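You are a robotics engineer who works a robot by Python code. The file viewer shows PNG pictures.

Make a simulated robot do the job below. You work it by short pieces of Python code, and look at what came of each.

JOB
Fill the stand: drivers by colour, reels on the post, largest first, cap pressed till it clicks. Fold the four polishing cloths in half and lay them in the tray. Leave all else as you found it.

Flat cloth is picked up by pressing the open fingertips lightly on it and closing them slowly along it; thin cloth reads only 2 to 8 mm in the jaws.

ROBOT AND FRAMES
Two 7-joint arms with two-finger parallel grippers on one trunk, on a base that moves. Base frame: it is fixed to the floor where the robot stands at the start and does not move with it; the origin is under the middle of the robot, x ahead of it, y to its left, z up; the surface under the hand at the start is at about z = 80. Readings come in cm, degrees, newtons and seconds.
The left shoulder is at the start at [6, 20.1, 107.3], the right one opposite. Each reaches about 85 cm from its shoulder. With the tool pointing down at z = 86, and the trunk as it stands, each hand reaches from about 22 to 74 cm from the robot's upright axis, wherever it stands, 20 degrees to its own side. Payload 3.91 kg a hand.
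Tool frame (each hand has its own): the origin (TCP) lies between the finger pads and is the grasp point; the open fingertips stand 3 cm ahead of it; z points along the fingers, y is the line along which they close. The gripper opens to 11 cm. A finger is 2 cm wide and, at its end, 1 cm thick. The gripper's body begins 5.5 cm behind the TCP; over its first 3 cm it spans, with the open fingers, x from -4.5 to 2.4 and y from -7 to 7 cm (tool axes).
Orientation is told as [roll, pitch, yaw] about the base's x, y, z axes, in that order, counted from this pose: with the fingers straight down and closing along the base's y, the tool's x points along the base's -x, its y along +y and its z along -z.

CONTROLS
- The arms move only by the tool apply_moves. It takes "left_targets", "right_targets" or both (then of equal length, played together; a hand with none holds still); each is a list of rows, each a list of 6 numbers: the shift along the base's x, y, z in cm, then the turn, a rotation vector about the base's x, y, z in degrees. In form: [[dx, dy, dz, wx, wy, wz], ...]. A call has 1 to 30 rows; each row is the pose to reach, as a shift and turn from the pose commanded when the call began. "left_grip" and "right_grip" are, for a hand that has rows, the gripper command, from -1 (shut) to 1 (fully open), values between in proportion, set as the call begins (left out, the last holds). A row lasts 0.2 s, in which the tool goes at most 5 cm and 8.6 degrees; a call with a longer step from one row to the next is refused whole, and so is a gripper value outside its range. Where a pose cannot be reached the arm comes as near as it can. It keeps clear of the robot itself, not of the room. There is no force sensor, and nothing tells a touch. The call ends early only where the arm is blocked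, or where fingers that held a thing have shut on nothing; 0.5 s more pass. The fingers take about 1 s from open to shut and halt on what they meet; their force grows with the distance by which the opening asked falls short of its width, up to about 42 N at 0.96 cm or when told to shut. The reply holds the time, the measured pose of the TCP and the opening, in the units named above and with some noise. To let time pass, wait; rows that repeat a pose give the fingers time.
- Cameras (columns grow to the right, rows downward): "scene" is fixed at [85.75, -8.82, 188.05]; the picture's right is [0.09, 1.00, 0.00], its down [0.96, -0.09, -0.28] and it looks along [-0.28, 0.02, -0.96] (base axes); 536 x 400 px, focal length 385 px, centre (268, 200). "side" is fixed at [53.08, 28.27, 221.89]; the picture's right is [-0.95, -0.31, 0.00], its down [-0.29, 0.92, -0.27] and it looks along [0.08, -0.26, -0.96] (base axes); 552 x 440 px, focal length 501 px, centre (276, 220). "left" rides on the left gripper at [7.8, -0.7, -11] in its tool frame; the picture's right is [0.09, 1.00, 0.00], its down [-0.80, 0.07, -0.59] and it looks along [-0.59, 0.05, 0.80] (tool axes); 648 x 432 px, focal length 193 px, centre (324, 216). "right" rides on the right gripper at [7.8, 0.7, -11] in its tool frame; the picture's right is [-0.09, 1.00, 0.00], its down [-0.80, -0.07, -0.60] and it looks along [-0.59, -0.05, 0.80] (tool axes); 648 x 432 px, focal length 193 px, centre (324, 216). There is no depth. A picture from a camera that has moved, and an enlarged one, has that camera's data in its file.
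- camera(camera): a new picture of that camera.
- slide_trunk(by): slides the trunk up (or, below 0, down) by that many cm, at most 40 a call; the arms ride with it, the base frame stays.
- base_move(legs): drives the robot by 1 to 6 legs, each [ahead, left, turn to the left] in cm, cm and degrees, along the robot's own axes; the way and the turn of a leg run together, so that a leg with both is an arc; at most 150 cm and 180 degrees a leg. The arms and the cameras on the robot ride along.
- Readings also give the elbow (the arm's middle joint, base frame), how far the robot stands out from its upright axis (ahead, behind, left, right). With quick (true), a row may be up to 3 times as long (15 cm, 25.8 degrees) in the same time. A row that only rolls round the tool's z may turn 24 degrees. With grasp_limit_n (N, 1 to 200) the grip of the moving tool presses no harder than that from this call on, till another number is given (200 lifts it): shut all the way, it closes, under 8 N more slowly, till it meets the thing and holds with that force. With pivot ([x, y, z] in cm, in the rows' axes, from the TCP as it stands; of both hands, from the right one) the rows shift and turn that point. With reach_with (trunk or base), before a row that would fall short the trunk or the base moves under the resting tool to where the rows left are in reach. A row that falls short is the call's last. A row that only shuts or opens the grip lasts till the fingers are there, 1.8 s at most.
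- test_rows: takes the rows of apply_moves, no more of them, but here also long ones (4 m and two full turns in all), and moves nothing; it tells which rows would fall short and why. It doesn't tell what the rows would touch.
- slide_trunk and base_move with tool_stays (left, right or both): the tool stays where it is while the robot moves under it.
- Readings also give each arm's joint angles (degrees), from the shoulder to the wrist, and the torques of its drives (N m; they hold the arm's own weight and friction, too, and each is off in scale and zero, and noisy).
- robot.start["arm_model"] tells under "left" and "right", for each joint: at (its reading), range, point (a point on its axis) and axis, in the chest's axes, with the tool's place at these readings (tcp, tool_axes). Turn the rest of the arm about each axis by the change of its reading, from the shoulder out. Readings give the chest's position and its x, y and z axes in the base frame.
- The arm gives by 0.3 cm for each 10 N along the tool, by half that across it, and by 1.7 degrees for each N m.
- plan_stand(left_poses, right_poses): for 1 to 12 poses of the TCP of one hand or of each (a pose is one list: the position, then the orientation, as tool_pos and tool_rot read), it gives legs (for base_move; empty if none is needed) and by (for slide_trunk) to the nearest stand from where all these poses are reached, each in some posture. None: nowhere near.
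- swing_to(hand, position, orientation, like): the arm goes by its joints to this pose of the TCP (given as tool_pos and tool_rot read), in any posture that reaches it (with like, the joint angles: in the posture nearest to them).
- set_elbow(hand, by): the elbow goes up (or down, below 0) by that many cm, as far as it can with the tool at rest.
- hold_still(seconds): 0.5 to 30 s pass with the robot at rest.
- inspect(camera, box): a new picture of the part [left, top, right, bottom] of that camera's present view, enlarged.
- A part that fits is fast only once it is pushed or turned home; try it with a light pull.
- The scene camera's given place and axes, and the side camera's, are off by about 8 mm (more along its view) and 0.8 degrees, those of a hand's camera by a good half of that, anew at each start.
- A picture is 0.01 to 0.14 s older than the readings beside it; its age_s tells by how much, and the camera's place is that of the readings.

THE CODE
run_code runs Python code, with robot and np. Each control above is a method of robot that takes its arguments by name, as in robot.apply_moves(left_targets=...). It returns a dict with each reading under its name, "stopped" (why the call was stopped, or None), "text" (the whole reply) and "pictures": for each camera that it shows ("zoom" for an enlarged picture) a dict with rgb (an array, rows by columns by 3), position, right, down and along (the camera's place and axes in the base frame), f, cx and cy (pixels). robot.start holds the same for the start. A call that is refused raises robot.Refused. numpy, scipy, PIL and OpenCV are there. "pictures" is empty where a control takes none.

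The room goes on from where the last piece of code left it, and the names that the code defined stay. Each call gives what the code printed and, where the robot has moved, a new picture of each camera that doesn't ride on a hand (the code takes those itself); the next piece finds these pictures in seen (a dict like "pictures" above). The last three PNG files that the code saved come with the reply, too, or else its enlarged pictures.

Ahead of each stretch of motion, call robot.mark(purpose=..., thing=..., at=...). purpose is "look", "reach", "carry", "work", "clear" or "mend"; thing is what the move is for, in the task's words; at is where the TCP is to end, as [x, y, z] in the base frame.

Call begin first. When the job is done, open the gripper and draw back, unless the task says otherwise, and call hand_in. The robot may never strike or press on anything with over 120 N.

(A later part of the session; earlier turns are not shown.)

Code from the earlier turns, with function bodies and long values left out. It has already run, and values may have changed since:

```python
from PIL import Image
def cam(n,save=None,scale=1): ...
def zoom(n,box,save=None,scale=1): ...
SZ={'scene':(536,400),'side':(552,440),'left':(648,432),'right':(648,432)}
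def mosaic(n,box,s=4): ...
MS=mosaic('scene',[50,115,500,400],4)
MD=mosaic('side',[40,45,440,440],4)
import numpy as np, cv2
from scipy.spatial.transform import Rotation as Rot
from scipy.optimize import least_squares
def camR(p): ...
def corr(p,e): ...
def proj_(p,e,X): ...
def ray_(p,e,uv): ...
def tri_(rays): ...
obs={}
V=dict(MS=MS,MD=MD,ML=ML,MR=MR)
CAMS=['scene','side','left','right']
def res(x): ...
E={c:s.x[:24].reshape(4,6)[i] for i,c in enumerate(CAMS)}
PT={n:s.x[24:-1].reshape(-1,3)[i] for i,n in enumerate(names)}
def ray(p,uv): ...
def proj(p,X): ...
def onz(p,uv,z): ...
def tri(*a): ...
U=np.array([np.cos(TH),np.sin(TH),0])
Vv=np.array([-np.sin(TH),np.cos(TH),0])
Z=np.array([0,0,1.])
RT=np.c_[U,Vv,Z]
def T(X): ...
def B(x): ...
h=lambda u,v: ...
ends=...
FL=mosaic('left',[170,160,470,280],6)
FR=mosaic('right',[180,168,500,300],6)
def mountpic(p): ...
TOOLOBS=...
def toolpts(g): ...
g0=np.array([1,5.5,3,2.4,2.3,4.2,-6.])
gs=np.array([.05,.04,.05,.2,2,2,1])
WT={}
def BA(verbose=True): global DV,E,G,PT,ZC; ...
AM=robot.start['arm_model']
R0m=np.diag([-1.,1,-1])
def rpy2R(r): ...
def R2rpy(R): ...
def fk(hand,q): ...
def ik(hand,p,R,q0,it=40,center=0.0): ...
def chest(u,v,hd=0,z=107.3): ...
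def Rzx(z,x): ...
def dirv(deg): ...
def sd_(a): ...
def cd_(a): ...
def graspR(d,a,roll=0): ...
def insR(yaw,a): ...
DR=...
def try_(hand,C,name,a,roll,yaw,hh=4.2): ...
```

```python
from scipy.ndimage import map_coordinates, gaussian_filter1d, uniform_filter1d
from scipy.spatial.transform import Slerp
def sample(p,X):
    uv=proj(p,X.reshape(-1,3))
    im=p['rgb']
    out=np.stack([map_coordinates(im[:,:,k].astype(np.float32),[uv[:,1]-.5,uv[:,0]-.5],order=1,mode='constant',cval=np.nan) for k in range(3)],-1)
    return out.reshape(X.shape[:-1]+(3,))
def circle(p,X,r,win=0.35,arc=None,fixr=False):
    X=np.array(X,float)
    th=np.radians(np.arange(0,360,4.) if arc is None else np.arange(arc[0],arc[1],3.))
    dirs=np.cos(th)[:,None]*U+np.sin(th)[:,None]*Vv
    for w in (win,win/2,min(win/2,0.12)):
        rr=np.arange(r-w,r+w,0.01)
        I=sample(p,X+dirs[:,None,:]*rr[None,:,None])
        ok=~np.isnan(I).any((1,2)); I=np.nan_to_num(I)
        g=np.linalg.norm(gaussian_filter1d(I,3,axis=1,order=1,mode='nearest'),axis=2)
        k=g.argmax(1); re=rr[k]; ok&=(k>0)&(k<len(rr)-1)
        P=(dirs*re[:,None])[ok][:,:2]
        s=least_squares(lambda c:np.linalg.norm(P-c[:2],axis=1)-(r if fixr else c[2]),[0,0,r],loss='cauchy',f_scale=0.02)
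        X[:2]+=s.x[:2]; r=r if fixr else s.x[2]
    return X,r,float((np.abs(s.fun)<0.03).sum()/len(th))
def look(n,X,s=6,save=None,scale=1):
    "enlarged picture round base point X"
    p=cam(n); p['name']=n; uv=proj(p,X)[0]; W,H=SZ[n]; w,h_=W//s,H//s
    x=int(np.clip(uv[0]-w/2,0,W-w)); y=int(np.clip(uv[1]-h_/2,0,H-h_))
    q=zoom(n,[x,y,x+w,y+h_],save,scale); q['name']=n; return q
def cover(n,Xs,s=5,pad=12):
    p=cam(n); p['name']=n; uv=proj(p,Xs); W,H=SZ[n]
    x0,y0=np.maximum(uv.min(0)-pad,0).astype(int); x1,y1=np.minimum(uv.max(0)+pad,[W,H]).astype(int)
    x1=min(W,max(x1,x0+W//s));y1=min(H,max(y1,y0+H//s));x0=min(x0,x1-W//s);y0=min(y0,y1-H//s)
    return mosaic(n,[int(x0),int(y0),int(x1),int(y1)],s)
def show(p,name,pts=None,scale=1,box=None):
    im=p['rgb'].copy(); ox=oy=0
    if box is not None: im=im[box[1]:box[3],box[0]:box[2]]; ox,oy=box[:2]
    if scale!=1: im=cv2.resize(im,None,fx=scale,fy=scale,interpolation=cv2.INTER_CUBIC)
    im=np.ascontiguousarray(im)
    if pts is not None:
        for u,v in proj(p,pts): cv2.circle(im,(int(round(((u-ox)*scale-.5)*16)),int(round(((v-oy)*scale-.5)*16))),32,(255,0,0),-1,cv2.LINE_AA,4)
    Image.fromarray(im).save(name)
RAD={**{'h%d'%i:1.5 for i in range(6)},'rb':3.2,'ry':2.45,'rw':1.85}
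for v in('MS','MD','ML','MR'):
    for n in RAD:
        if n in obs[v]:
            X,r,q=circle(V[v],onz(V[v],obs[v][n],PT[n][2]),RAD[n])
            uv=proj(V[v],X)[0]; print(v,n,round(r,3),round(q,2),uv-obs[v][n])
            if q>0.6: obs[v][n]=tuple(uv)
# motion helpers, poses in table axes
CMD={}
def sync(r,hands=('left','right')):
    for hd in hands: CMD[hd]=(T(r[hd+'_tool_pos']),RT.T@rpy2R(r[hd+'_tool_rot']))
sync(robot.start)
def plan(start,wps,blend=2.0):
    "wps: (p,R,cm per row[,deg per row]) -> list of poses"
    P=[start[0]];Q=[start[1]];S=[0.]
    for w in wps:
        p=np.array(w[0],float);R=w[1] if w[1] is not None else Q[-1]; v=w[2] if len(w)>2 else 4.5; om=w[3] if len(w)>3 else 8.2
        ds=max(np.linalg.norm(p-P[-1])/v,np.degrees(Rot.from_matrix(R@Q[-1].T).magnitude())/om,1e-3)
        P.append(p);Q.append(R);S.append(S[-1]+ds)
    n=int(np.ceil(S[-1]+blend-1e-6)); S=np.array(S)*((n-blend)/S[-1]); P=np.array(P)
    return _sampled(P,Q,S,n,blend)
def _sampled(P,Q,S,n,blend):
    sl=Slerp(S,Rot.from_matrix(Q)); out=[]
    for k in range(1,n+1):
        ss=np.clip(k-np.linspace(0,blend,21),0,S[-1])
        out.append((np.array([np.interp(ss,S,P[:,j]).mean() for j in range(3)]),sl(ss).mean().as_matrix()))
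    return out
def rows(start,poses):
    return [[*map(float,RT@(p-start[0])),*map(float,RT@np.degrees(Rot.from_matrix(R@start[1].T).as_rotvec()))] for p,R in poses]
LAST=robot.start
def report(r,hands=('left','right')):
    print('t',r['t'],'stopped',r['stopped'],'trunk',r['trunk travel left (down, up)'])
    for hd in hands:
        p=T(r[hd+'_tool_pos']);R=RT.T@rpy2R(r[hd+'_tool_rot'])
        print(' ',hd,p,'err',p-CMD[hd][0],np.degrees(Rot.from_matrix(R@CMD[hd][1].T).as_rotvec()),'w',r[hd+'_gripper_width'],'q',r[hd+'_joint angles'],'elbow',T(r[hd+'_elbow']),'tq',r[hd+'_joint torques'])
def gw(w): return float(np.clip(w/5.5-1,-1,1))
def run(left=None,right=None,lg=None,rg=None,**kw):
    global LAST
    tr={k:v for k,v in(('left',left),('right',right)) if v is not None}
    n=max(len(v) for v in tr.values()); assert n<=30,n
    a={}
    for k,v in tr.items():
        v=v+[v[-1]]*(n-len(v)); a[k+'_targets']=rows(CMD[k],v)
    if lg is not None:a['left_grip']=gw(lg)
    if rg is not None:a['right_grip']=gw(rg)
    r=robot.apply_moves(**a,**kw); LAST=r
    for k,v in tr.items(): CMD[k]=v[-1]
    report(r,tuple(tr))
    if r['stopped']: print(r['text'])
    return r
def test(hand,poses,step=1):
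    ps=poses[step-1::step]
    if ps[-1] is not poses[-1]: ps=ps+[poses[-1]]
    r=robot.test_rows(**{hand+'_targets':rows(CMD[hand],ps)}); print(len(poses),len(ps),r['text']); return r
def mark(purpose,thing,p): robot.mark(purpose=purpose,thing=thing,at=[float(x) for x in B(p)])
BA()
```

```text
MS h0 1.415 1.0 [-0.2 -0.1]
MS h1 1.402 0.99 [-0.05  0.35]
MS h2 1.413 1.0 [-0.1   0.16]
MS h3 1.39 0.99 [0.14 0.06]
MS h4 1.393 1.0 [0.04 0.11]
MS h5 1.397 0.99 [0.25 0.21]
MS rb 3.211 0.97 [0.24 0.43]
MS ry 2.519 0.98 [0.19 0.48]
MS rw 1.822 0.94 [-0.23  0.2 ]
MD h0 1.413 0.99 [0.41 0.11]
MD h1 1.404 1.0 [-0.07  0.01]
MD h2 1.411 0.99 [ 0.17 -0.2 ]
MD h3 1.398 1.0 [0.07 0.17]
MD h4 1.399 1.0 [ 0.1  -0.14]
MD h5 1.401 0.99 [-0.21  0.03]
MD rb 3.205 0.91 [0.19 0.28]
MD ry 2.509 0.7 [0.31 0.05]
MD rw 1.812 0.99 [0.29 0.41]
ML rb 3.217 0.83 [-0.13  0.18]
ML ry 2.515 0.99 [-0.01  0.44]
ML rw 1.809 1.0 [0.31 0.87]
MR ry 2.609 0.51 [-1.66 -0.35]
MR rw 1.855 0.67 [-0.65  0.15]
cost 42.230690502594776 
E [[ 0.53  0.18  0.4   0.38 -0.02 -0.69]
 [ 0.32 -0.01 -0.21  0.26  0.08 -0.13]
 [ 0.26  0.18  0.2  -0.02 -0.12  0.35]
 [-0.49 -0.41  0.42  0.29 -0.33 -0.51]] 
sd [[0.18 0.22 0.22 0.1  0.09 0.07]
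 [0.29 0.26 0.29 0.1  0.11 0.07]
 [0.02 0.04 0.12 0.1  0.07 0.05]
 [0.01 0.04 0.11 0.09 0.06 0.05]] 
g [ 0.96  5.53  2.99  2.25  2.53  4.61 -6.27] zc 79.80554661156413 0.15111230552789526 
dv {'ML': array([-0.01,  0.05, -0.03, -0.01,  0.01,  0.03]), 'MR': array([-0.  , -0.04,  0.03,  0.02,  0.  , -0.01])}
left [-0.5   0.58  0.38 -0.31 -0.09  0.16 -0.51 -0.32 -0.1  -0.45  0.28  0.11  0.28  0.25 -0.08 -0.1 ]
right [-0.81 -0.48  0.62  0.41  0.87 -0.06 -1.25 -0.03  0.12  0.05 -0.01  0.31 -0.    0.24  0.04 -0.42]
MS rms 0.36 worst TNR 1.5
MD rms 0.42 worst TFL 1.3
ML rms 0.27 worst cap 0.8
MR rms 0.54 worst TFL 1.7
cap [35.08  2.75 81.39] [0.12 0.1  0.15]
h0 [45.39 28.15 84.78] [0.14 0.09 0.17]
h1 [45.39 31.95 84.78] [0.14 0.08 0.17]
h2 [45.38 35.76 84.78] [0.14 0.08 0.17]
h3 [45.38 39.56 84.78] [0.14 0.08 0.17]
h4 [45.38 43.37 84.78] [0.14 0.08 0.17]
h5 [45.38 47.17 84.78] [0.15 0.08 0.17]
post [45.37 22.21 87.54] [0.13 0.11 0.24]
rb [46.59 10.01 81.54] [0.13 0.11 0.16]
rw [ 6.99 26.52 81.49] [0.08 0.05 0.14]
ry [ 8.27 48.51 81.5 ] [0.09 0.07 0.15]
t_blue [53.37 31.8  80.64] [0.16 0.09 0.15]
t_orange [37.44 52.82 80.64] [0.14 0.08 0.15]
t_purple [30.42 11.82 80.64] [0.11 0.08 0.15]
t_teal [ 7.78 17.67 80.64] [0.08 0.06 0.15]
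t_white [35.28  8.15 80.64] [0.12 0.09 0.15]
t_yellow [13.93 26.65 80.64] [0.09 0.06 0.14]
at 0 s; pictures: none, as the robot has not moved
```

```python
def leg_to(u,v,hd,cur):
    x,y,h0=cur; tgt=B([u,v,0]); dth=np.radians(hd-16.85-h0)
    d=Rot.from_euler('z',-h0,degrees=True).apply([tgt[0]-x,tgt[1]-y,0])
    d=Rot.from_euler('z',-dth/2).apply(d)/np.sinc(dth/2/np.pi)
    return [float(d[0]),float(d[1]),float(np.degrees(dth))]
leg=leg_to(-19,31.5,0,(0,0,0)); print(leg)
mark('reach','orange driver',[25.6,31.5,103.3])
r=robot.base_move(legs=[leg]); LAST=r; print(r['text'])
print(T([*r['robot x, y, heading'][:2],0])); sync(r); report(r)
for hd in('left','right'):
    p=cam(hd); p['name']=hd; m=mountpic(p); R=camR(p)@camR(m).T; pos=p['position']-R@m['position']
    print(hd,T(pos),R2rpy(R))
L1=cam('left','a.png',1.5)
```

```text
[17.987945854028137, -8.927031237243812, -16.85]
t: 2.0
left_tool_pos: [59.14, -24.86, 103.3]
left_tool_rot: [0.1, 0.1, -16.9]
left_gripper_width: 10.99
left_joint angles: [-36.4, 37.3, -5.2, 88.7, -15.2, 65.8, 39.7]
left_joint torques: [-3.87, -8.41, 2.6, -3.86, 0.13, 0.07, -0.02]
left_elbow: [43.3, -1.0, 136.7]
right_tool_pos: [41.23, -62.97, 104.81]
right_tool_rot: [0.2, 0.2, -16.9]
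right_gripper_width: 10.99
right_joint angles: [24.2, 9.3, 0.6, 97.2, -20.1, 66.6, -16.7]
right_joint torques: [-2.21, -10.55, 1.68, -5.49, 0.06, 0.04, 0.0]
right_elbow: [17.2, -47.0, 137.9]
trunk travel left (down, up): [-51.7, 7.3]
robot x, y, heading: [16.43, -11.37, -17.1]
stands out: [50.0, 29.0, 30.0, 49.0]
chest position: [16.71, -11.75, 107.3]
chest axes: [[0.9565, -0.2918, -0.002], [0.2918, 0.9565, 0.0012], [0.0015, -0.0017, 1.0]]
[-19.01  31.55   0.  ]
t 2.0 stopped None trunk [-51.7, 7.3]
  left [ 25.77  31.02 103.3 ] err [0. 0. 0.] [0. 0. 0.] w 10.99 q [-36.4, 37.3, -5.2, 88.7, -15.2, 65.8, 39.7] elbow [  3.7   49.27 136.7 ] tq [-3.87, -8.41, 2.6, -3.86, 0.13, 0.07, -0.02]
  right [ 19.68 -10.64 104.81] err [0. 0. 0.] [0. 0. 0.] w 10.99 q [24.2, 9.3, 0.6, 97.2, -20.1, 66.6, -16.7] elbow [ -7.95  -2.32 137.9 ] tq [-2.21, -10.55, 1.68, -5.49, 0.06, 0.04, 0.0]
left [ 25.76  31.09 103.2 ] [  0.06   0.06 -16.89]
right [ 19.74 -10.66 104.86] [  0.09   0.1  -16.87]
at 2 s; pictures: scene, side, a.png
```

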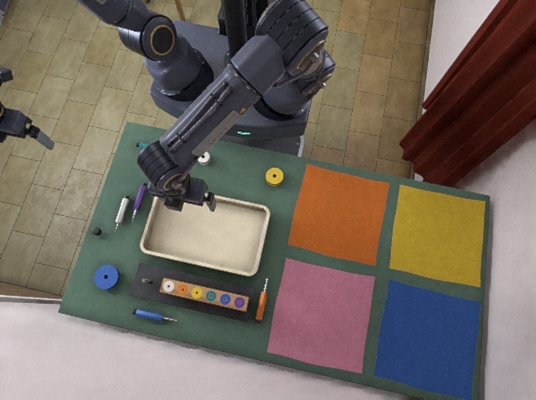

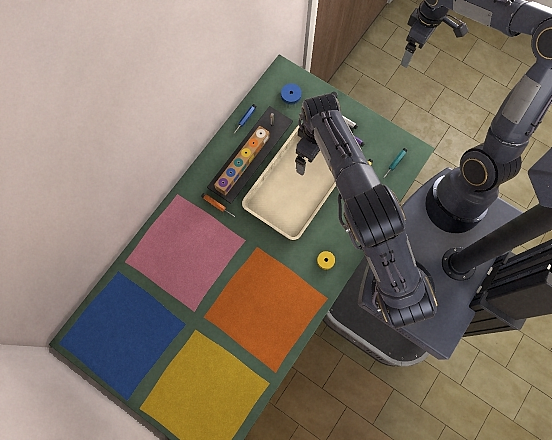

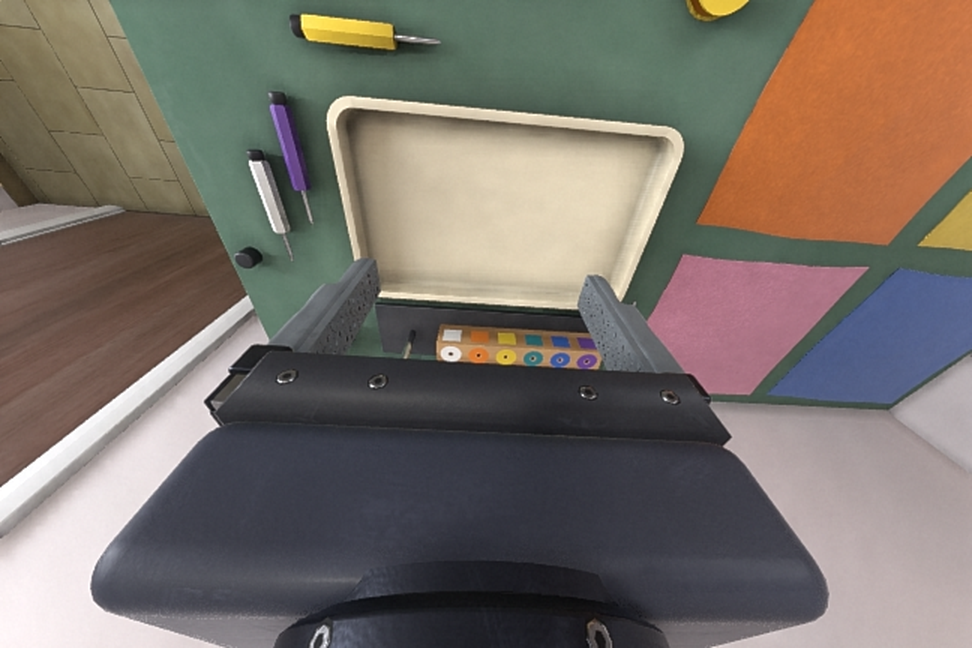

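```python
def toolpose(p):
    m=mountpic(p); R=camR(p)@camR(m).T; return T(p['position']-R@m['position']),RT.T@R
def now(hd):
    p=cam(hd); p['name']=hd; return toolpose(p)
for hd in('left','right'): CMD[hd]=now(hd)
NB={c+str(i):(c+str((i-2)%4+1),c+str(i%4+1)) for c in 'OYPB' for i in(1,2,3,4)}
def corner(p,n,X=None,win=0.5):
    X=onz(p,proj(p,PT[n])[0],ZC) if X is None else X
    ds=[(PT[m]-PT[n])*[1,1,0] for m in NB[n]]; ds=[d/np.linalg.norm(d) for d in ds]
    for w in(win,0.15):
        Ls=[];q=[]
        for d in ds:
            nn=np.cross(Z,d); ss=np.arange(0.5 if w>0.3 else 0.25,1.8,0.05); rr=np.arange(-w,w,0.01)
            I=sample(p,X+ss[:,None,None]*d+rr[None,:,None]*nn)
            if np.isnan(I).any(): return None,0
            g=np.linalg.norm(gaussian_filter1d(I,3,axis=1,order=1,mode='nearest'),axis=2); e=rr[g.argmax(1)]
            s=least_squares(lambda c:c[0]+c[1]*ss-e,[np.median(e),0],loss='cauchy',f_scale=0.02)
            Ls.append((X+s.x[0]*nn,(d+s.x[1]*nn)/np.hypot(1,s.x[1]))); q.append((np.abs(s.fun)<0.035).mean())
        X=tri_(Ls); ds=[l[1] for l in Ls]
    return X,min(q)
def auto(v,p,keys,thr=0.8):
    V[v]=p; o=obs.setdefault(v,{})
    for n in keys:
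        try:
            if n in NB: X,q=corner(p,n)
            else: X,r,q=circle(p,PT[n],RAD[n])
        except Exception as ex: X=None
        if X is None: print(n,'none',end='; '); continue
        print(n,(T(X)-T(PT[n]))[:2],round(q,2),end='; ')
        if q>=thr: o[n]=tuple(proj(p,X)[0])
    print()
RAD.update({'h%d'%i:1.4 for i in range(6)}); RAD.update(ry=2.5,rw=1.8)
for v in('MS','MD','ML','MR'): auto(v,V[v],[k for k in obs[v] if k in NB])
L1=mosaic('left',[150,0,648,290],4); R1=mosaic('right',[330,0,648,260],5)
auto('L1',L1,['h0','h1','h2','h3','h4','h5','O3','O4','P1','P2','P3','Y4','B1','B3','B4'])
auto('R1',R1,['rw','rb','O3','O4','P1','P2'])
ks=[k for k in PT if k[0]!='T']
show(L1,'a.png',[PT[k] for k in ks]); show(R1,'b.png',[PT[k] for k in ks])
```

```text
O1 [-0.03  0.02] 1.0; O2 [-0.03  0.07] 1.0; O3 [0.08 0.01] 1.0; O4 [-0.01 -0.01] 1.0; Y1 [ 0.01 -0.03] 1.0; Y2 [0.01 0.04] 1.0; Y3 [0.01 0.07] 1.0; Y4 [-0.03 -0.01] 1.0; P1 [-0.02 -0.03] 1.0; P2 [-0.    0.03] 1.0; P3 [0.01 0.03] 1.0; P4 [ 0.03 -0.02] 1.0; B1 [-0.06 -0.08] 0.94; B2 [0.03 0.09] 0.97; B4 [ 0.01 -0.05] 1.0; 
O1 [-0.02  0.01] 1.0; O2 [0.01 0.05] 1.0; O3 [0.08 0.03] 1.0; O4 [ 0.02 -0.01] 1.0; Y1 [ 0.01 -0.  ] 1.0; Y3 [0.01 0.05] 1.0; Y4 [-0.03  0.03] 1.0; P1 [-0.02 -0.03] 0.97; P2 [0.   0.02] 1.0; P3 [0.01 0.02] 1.0; P4 [ 0.03 -0.01] 1.0; B1 [-0.05 -0.06] 0.65; B2 [0.07 0.08] 1.0; B3 [0.06 0.03] 0.94; B4 [-0.   -0.02] 0.84; 
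O1 [-0.06 -0.03] 1.0; O2 [-0.06  0.01] 1.0; O4 [-0.02 -0.08] 0.97; Y1 [-0.07 -0.17] 1.0; Y2 [-0.1  -0.08] 1.0; 
O1 [0.01 0.01] 1.0; O3 [0.18 0.22] 1.0; O4 [0.14 0.17] 1.0; Y4 [ 0.08 -0.03] 0.87; P2 [0.05 0.23] 0.48; B1 [0.12 0.26] 0.87; B3 [0.25 0.22] 0.71; 
h0 [-0.1  -0.01] 0.88; h1 [-0.1  -0.02] 0.88; h2 [-0.11 -0.03] 0.91; h3 [-0.12 -0.04] 0.92; h4 [-0.13 -0.05] 0.91; h5 [-0.14 -0.06] 0.92; O3 [-0.05 -0.05] 1.0; O4 [-0.08 -0.16] 0.65; P1 [-0.12 -0.07] 0.9; P2 [-0.13 -0.06] 1.0; P3 [-0.17 -0.01] 0.77; Y4 [-0.15 -0.26] 1.0; B1 [-0.2  -0.25] 0.97; B3 [-0.16 -0.06] 0.81; B4 [-0.07 -0.04] 0.68; 
rw [-0.17  0.  ] 0.31; rb [-0.02 -0.03] 0.46; O3 none; O4 none; P1 none; P2 none;
at 2 s; pictures: a.png, b.png
```

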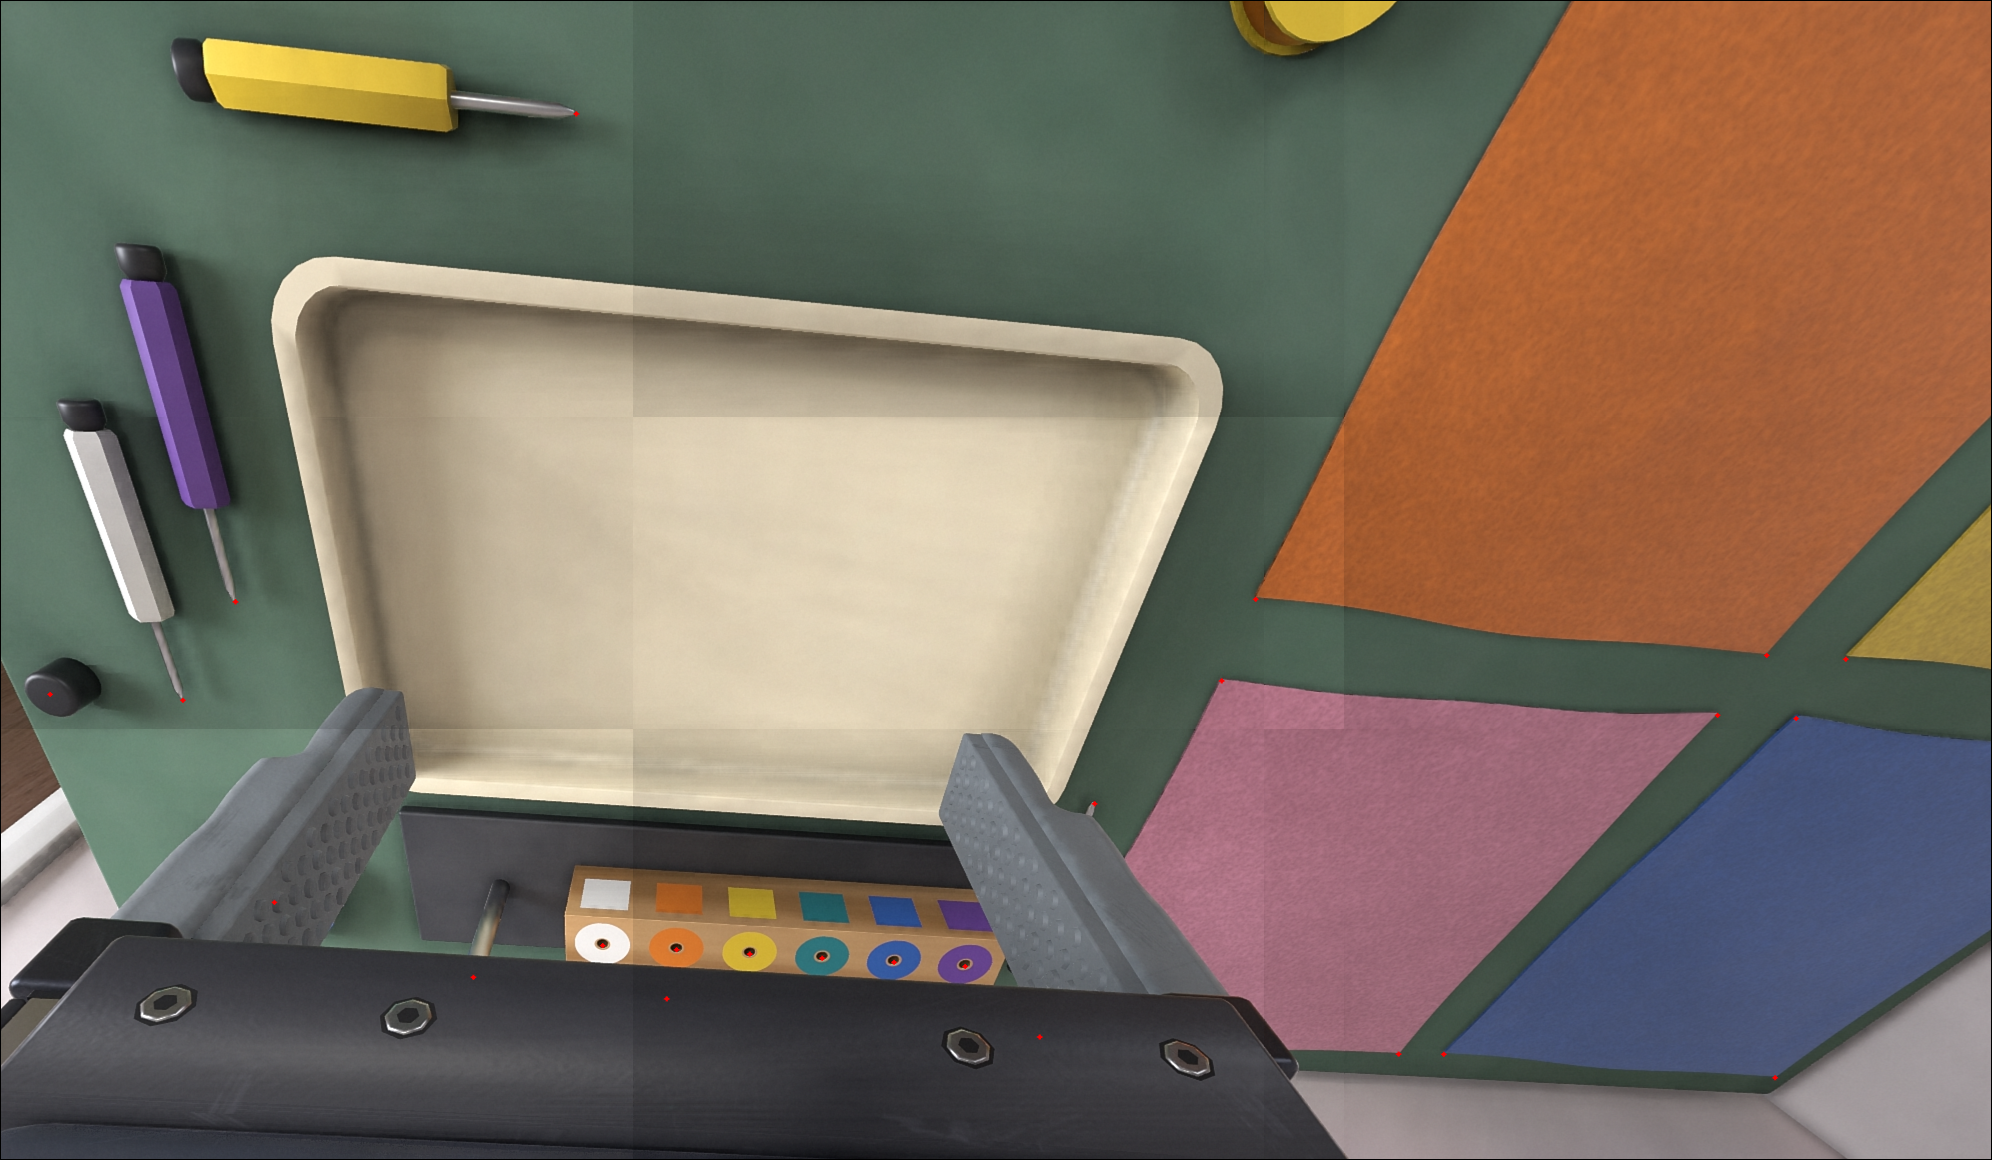

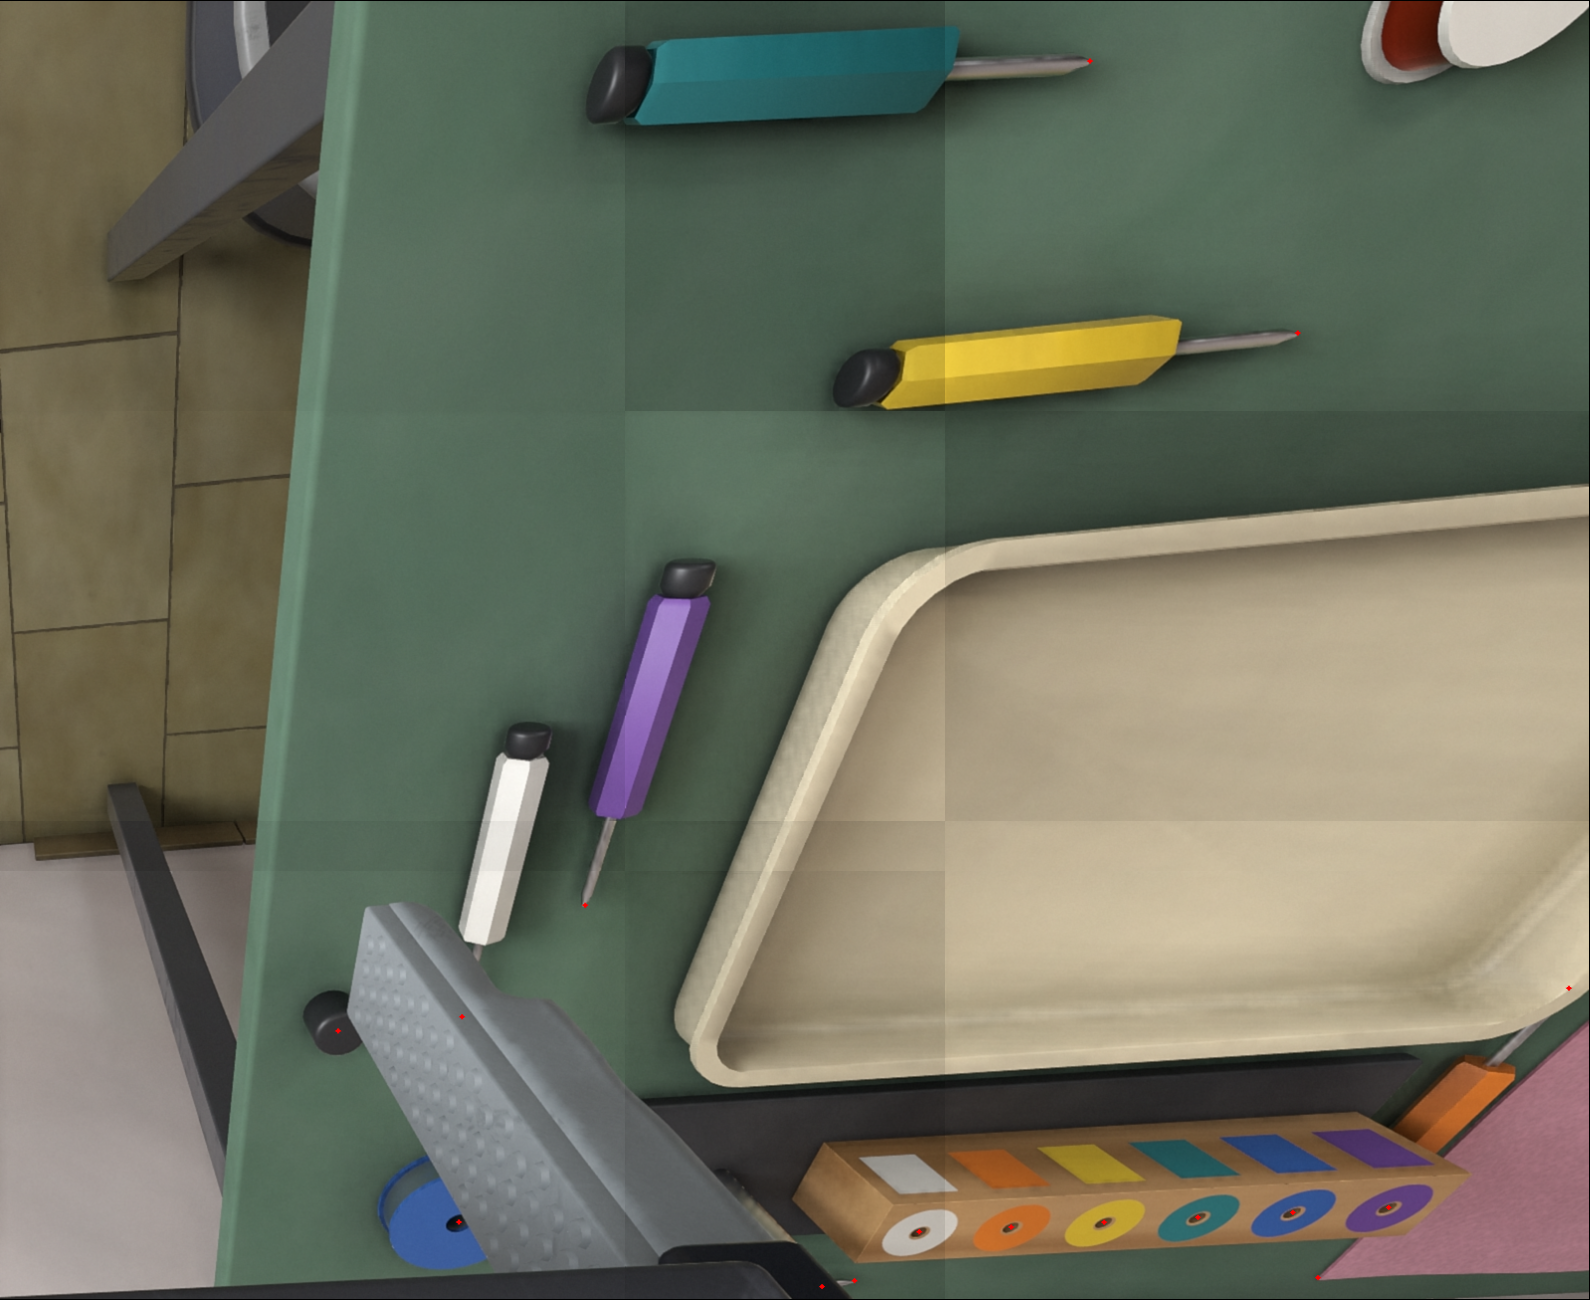

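```python
auto('R1',R1,['h0','h1','h2','h3','h4','h5'],0.6)
obs['L1'].update(t_yellow=(576.5,114.5),t_purple=(234.5,600),t_white=(182,698))
obs['R1'].update(t_teal=(1090,62),t_yellow=(1298,333.5),t_purple=(585.5,905))
for v in('ML','MR','L1'):
    for k in list(obs[v]):
        if k in('Y1','Y2','Y4','B1','B3','B4','P3','P2','TFL','cap') : obs[v].pop(k)
BA()
for v,p in(('MS',MS),):
    for k,e in ends.items():
        t=T(PT['t_'+k]); b_=T(onz(MS,e[0],t[2])); d=(t-b_); print(k,t,np.linalg.norm(d),np.degrees(np.arctan2(d[1],d[0])))
        DR[k]=(DR[k][0],t[:2],np.degrees(np.arctan2(d[1],d[0])))
print('tray rim z')
for z in (82,82.5,83,83.5): print(z,T(onz(L1,(760,298),z))[0],T(onz(R1,(1300,512),z))[0],T(onz(MS,(660,320),z))[0],T(onz(L1,(700,810),z))[0],T(onz(R1,(1100,1064),z))[0],T(onz(MS,(600,603),z))[0])
print('wall corner',T(onz(L1,(1771,1095),ZC)))
```

```text
h0 [0.09 0.05] 1.0; h1 [0.09 0.06] 1.0; h2 [0.08 0.06] 1.0; h3 [0.08 0.06] 1.0; h4 [0.08 0.06] 1.0; h5 [0.08 0.06] 1.0; 
cost 33.98647907817323 
E [[ 0.54  0.01  0.53  0.33 -0.04 -0.65]
 [ 0.43  0.09 -0.05  0.31  0.07 -0.09]
 [ 0.27  0.2   0.21  0.06 -0.19  0.38]
 [-0.49 -0.37  0.43  0.46 -0.32 -0.52]] 
sd [[0.16 0.21 0.17 0.1  0.08 0.06]
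 [0.28 0.25 0.23 0.1  0.11 0.06]
 [0.02 0.04 0.11 0.1  0.06 0.05]
 [0.01 0.04 0.11 0.09 0.05 0.05]] 
g [ 0.96  5.52  2.99  2.33  2.48  4.52 -6.35] zc 79.81724551466536 0.13457135213171864 
dv {'ML': array([ 0.  ,  0.01, -0.01, -0.01, -0.01,  0.03]), 'MR': array([-0.01, -0.02,  0.02,  0.04,  0.  ,  0.03]), 'L1': array([ 0.  ,  0.03, -0.04,  0.  , -0.01,  0.02]), 'R1': array([ 0.  , -0.01,  0.03,  0.  ,  0.  , -0.03])}
left [-0.56  0.74  0.4  -0.21  0.05 -0.2  -0.19 -0.61  0.19 -0.28  0.07  0.2  -0.07  0.22 -0.03 -0.16]
right [-0.58 -0.47  0.67  0.51  0.76  0.03 -1.23  0.1  -0.1   0.11 -0.01  0.33  0.11  0.14  0.08 -0.56]
MS rms 0.33 worst TNR 1.4
MD rms 0.32 worst t_yellow 1.3
ML rms 0.28 worst t_white 0.8
MR rms 0.3 worst TNR 0.8
L1 rms 0.36 worst t_yellow 1.3
R1 rms 0.19 worst t_yellow 0.6
cap [35.02  2.85 81.57] [0.1  0.12 0.24]
h0 [45.3  28.1  84.76] [0.1  0.05 0.13]
h1 [45.3  31.9  84.76] [0.1  0.05 0.13]
h2 [45.3  35.7  84.76] [0.11 0.05 0.13]
h3 [45.29 39.5  84.75] [0.11 0.05 0.13]
h4 [45.29 43.3  84.75] [0.11 0.06 0.13]
h5 [45.29 47.1  84.75] [0.11 0.06 0.13]
post [45.26 22.17 87.56] [0.1  0.09 0.23]
rb [46.48  9.97 81.55] [0.1  0.08 0.15]
rw [ 6.93 26.51 81.51] [0.07 0.04 0.13]
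ry [ 8.23 48.47 81.52] [0.08 0.06 0.13]
t_blue [53.27 31.74 80.66] [0.12 0.07 0.13]
t_orange [37.37 52.75 80.65] [0.11 0.07 0.13]
t_purple [30.3  11.79 80.65] [0.08 0.05 0.13]
t_teal [ 7.72 17.65 80.66] [0.07 0.04 0.13]
t_white [35.15  8.11 80.65] [0.09 0.06 0.13]
t_yellow [13.88 26.64 80.64] [0.07 0.04 0.13]
teal [ 7.72 17.65 80.66] 12.227803362269382 87.03629324668496
yellow [13.88 26.64 80.64] 12.198839515127045 90.18981046940925
purple [30.3  11.79 80.65] 12.176682284770699 0.4965860978373327
white [35.15  8.11 80.65] 12.191134164181586 0.9434462075461028
blue [53.27 31.74 80.66] 12.196763065770888 91.49394252107821
orange [37.37 52.75 80.65] 12.108746447661465 -179.61084464388352
tray rim z
82 18.085444079643224 18.248825415864705 17.78144584200669 38.513406645085055 38.7282795330271 38.16001235784017
82.5 18.087840468828976 18.153227900359056 17.916790988415883 38.19820727962457 38.32529675052838 38.19881159641287
83 18.090236858014723 18.057630384853415 18.052136134825084 37.88300791416409 37.92231396802966 38.23761083498557
83.5 18.09263324720047 17.96203286934778 18.187481281234273 37.56780854870361 37.51933118553094 38.27641007355827
wall corner [ 57.86 110.95  79.82]
at 2 s; pictures: none, as the robot has not moved
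```

```python
ZT=79.72; ZA=80.65; SH=3.75
print('plate',T(tri((MS,(819,696)),(MD,(765,632)))),T(onz(MS,(819,696),80.5)),T(onz(MS,(793,830),80.5)),T(onz(MS,(795,728),84.76)),T(onz(MS,(783,785),84.76)),T(onz(MS,(455,652),84.76)))
def grasp_pose(name,a,hh,roll=0,clear=0.22):
    i,tip,dd=DR[name]; d=dirv(dd); cpt=np.r_[tip,ZA]-d*(SH+hh); R=graspR(d,a,roll)
    low=min((R@np.array([sx,sy*yy,zz]))[2] for sx in(-1,1) for sy in(-1,1) for yy,zz in((1.4,3),(2.0,3),(2.4,2.6)))
    k=(ZT+clear-low-ZA)/-R[2,2]
    p=cpt-k*R[:,2]
    return p,R,R.T@(np.r_[tip,ZA]-p),R.T@d
def hole(name): return T(PT['h%d'%DR[name][0]])
def ins_pose(name,a,yaw,tipt,up):
    R=insR(yaw,a); return hole(name)+up*Z-R@tipt,R
pg,Rg,tipt,dt=grasp_pose('orange',12,4.6); print(pg,tipt,dt)
pi,Ri=ins_pose('orange',12,-5,tipt,0.8); print(pi)
w=[(pg+[-1,0,7],Rg),(pg,Rg),(pg+[-2,0,9],Rg),(pi+[0,0,5],Ri),(pi,Ri),(pi-[0,0,4.5],Ri)]
tr=plan(CMD['left'],w); r=test('left',tr)
```

```text
plate [40.87 49.93 80.29] [40.91 49.98 80.5 ] [49.72 50.24 80.5 ] [43.43 49.1  84.76] [47.05 49.16 84.76] [43.5  26.21 84.76]
[46.23 52.81 83.08] [ 8.17 -0.    4.22] [ 0.98 -0.    0.21]
[42.87 32.11 94.42]
26 26 every row is in reach
at 2 s; pictures: scene, side
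```

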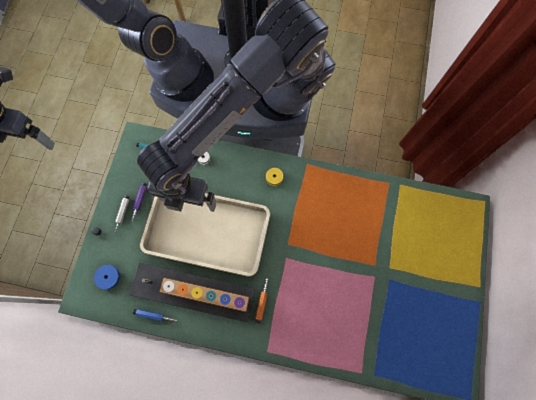

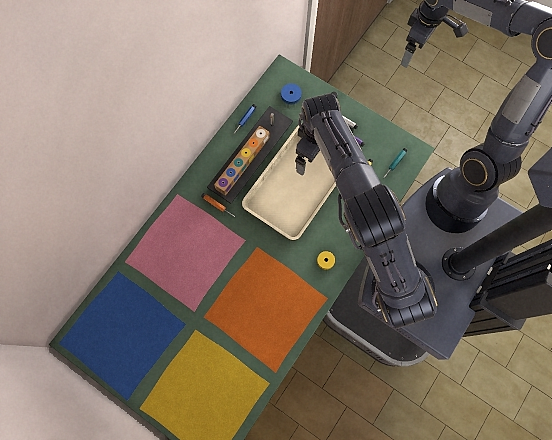

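```python
mark('reach','orange driver',pg)
r=run(left=plan(CMD['left'],[(pg+[-0.7,0,6],Rg,4.0)]),lg=3.0)
p,R=now('left'); print(p-CMD['left'][0],np.degrees(Rot.from_matrix(R@CMD['left'][1].T).as_rotvec()))
L2=mosaic('left',[0,0,648,290],3)
auto('L2',L2,['h2','h3','h4','h5','O4','P1','P4'])
show(L2,'a.png',[PT[k] for k in PT if k[0] in 'hOPt']+[B(pg+Rg@(tipt-dt*s)) for s in(3.75,11.1)])
```

```text
t 5.2 stopped None trunk [-51.7, 7.3]
  left [45.37 52.89 89.32] err [-0.17  0.08  0.24] [-0.1  -0.   -0.12] w 3.04 q [-1.3, 71.8, -7.2, 33.3, -13.0, 87.1, 2.8] elbow [ 19.28  54.4  117.5 ] tq [-7.07, -13.9, 1.31, -4.25, 0.11, 0.29, -0.04]
[-0.16  0.14  0.12] [-0.13 -0.01 -0.14]
h2 [-0.03  0.06] 1.0; h3 [-0.03  0.06] 1.0; h4 [-0.03  0.05] 1.0; h5 [-0.03  0.04] 1.0; O4 none; P1 none; P4 [-0.26  0.06] 0.16;
at 5 s; pictures: scene, side, a.png
```

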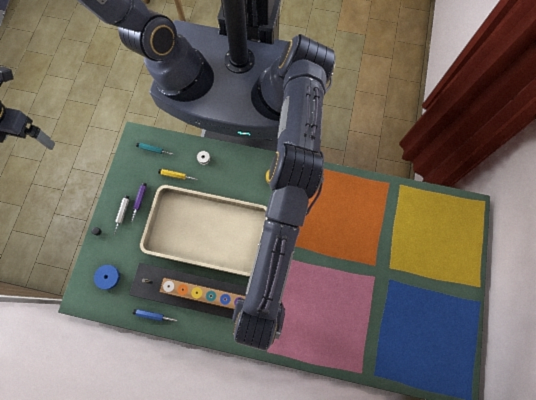

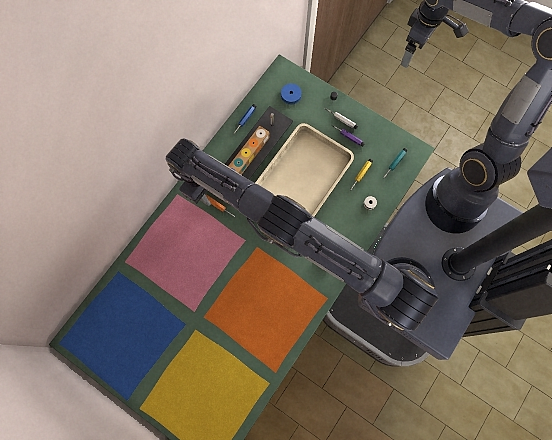

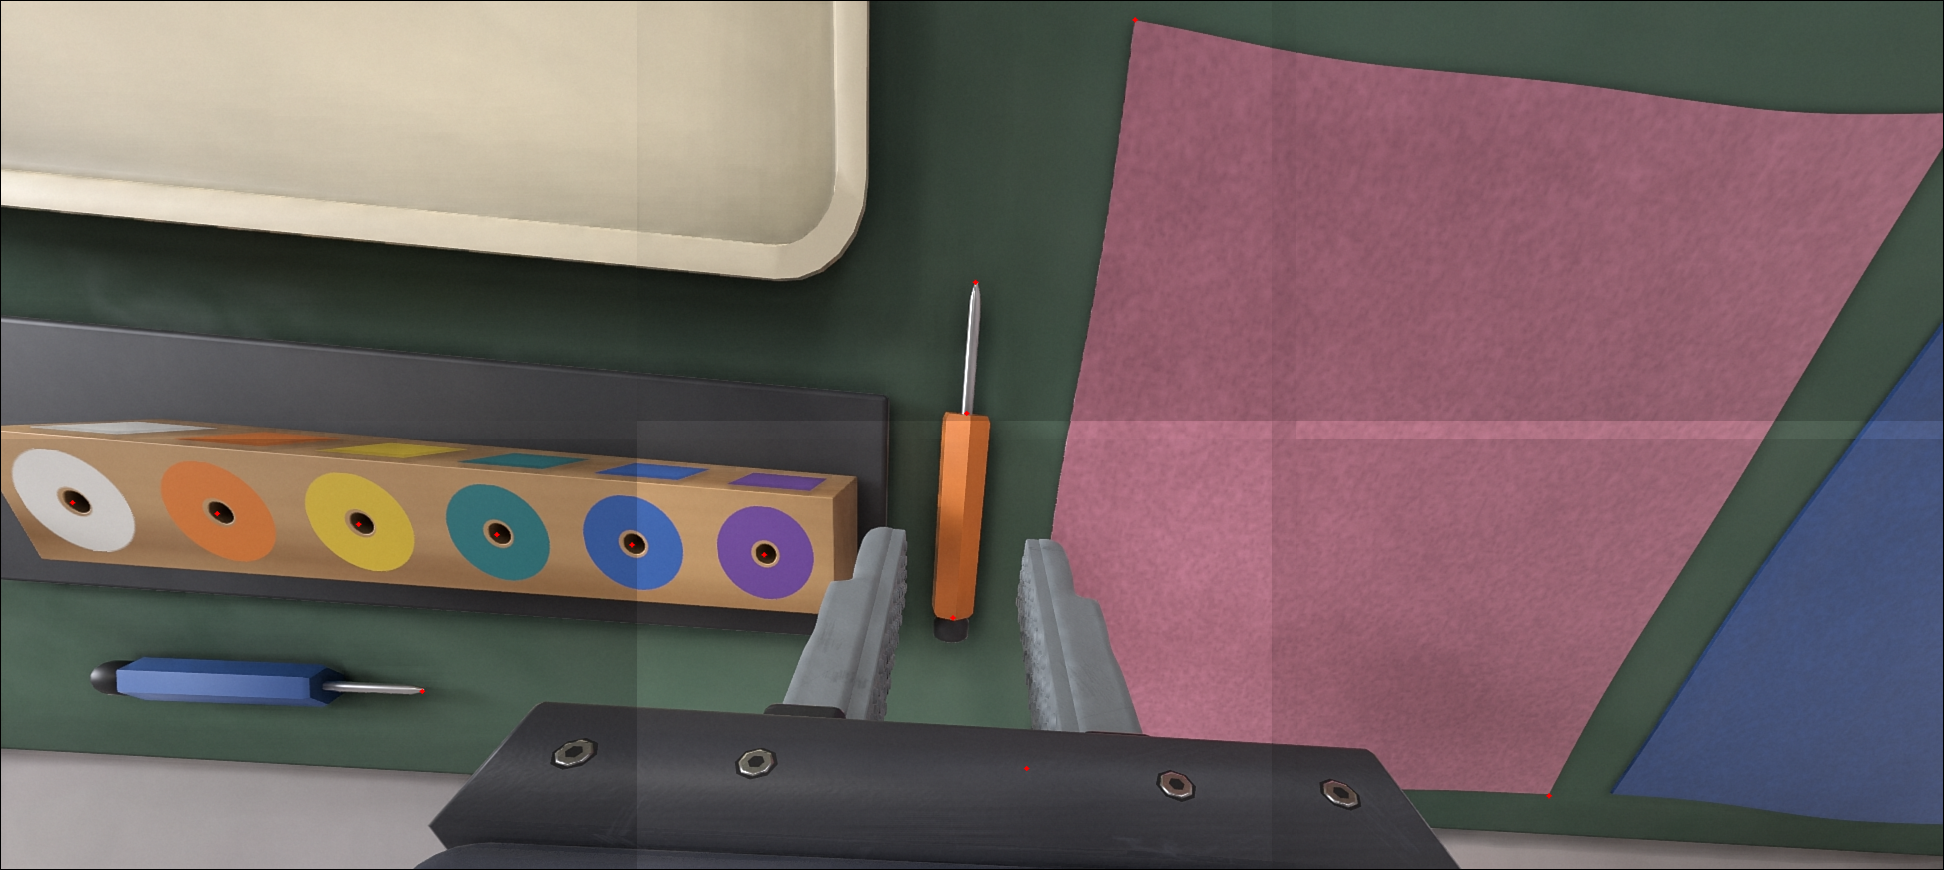

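```python
auto('L2',L2,['h0','h1'])
obs['L2'].update(t_orange=(976,282.5),t_blue=(423,690.5),P1=(1135,20))
BA(False); print(ZC,[T(PT[k]) for k in('h0','h1','h5','t_orange')],E['left'],DV['L2'])
for k in DR: DR[k]=(DR[k][0],T(PT['t_'+k])[:2],DR[k][2])
ZA=np.mean([PT['t_'+k][2] for k in DR]); ZT=ZA-0.88; print(ZA,ZT)
pg,Rg,tipt,dt=grasp_pose('orange',12,4.6); print(pg)
CMD['left']=now('left')
mark('reach','orange driver',pg)
r=run(left=plan(CMD['left'],[(pg+[0,0,2],Rg,2.5),(pg,Rg,1.5)],1.3))
p,R=now('left'); print(p-pg)
A=mosaic('left',[250,20,400,250],5); show(A,'a.png',[B(pg+Rg@(tipt-dt*s)) for s in(0,3.75,11.1)])
```

```text
h0 [-0.03  0.07] 1.0; h1 [-0.03  0.07] 1.0; 
79.81234155767575 [array([45.29, 28.1 , 84.74]), array([45.29, 31.91, 84.74]), array([45.29, 47.11, 84.74]), array([37.36, 52.76, 80.64])] [ 0.27  0.21  0.2   0.08 -0.17  0.38] [-0.01  0.02 -0.02 -0.    0.02  0.  ]
80.64320448130938 79.76320448130939
[46.24 52.83 83.13]
t 6.7 stopped None trunk [-51.7, 7.3]
  left [46.26 52.76 83.2 ] err [ 0.02 -0.07  0.07] [-0.1   0.1  -0.12] w 3.04 q [0.8, 80.2, -7.2, 26.5, -13.0, 84.9, 2.1] elbow [ 20.47  53.93 112.5 ] tq [-7.19, -14.23, 1.05, -4.26, 0.12, 0.3, -0.13]
[ 0.03 -0.01 -0.03]
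at 7 s; pictures: scene, side, a.png
```

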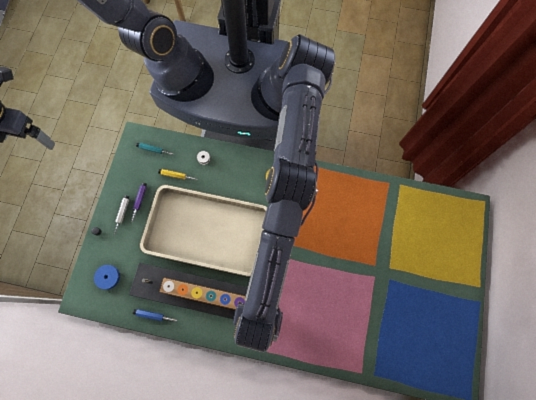

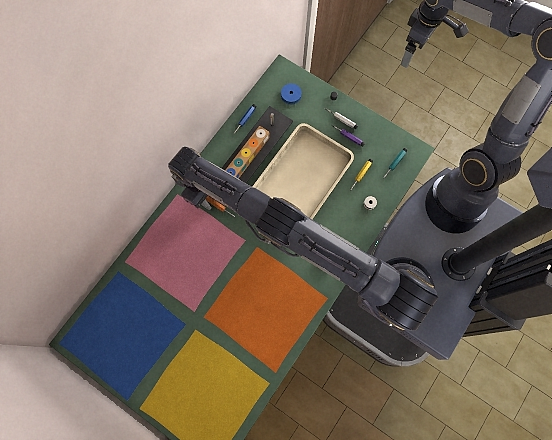

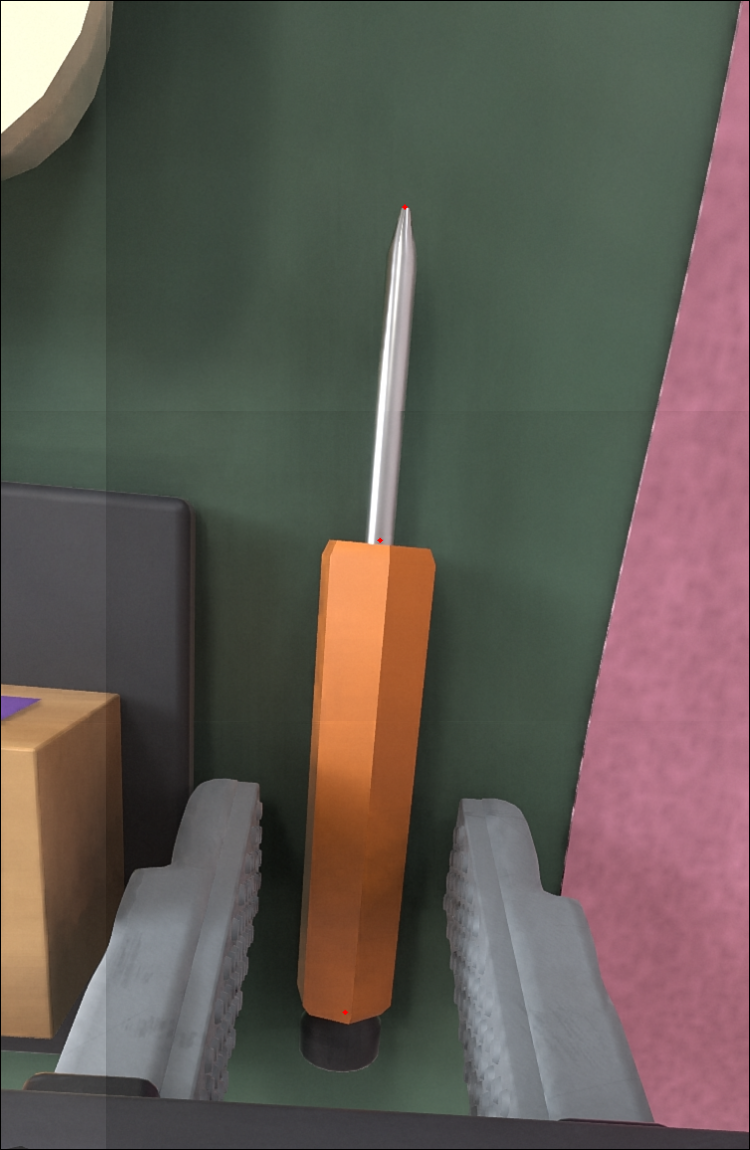

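```python
mark('reach','orange driver',pg)
r=run(left=[CMD['left']],lg=0,grasp_limit_n=30)
p,R=now('left'); print(p-pg)
A2=mosaic('left',[250,20,400,250],5); show(A2,'a.png',[B(pg+Rg@(tipt-dt*s)) for s in(0,3.75,11.1)])
```

```text
t 8.2 stopped None trunk [-51.7, 7.3]
  left [46.32 52.7  83.22] err [ 0.08 -0.13  0.09] [-0.    0.3   0.06] w 1.57 q [0.8, 80.7, -7.3, 25.6, -12.9, 85.7, 2.3] elbow [ 20.5   53.83 112.3 ] tq [-7.01, -14.58, 1.14, -4.25, 0.15, 0.29, -0.1]
[ 0.08 -0.06 -0.01]
at 8 s; pictures: scene, side, a.png
```

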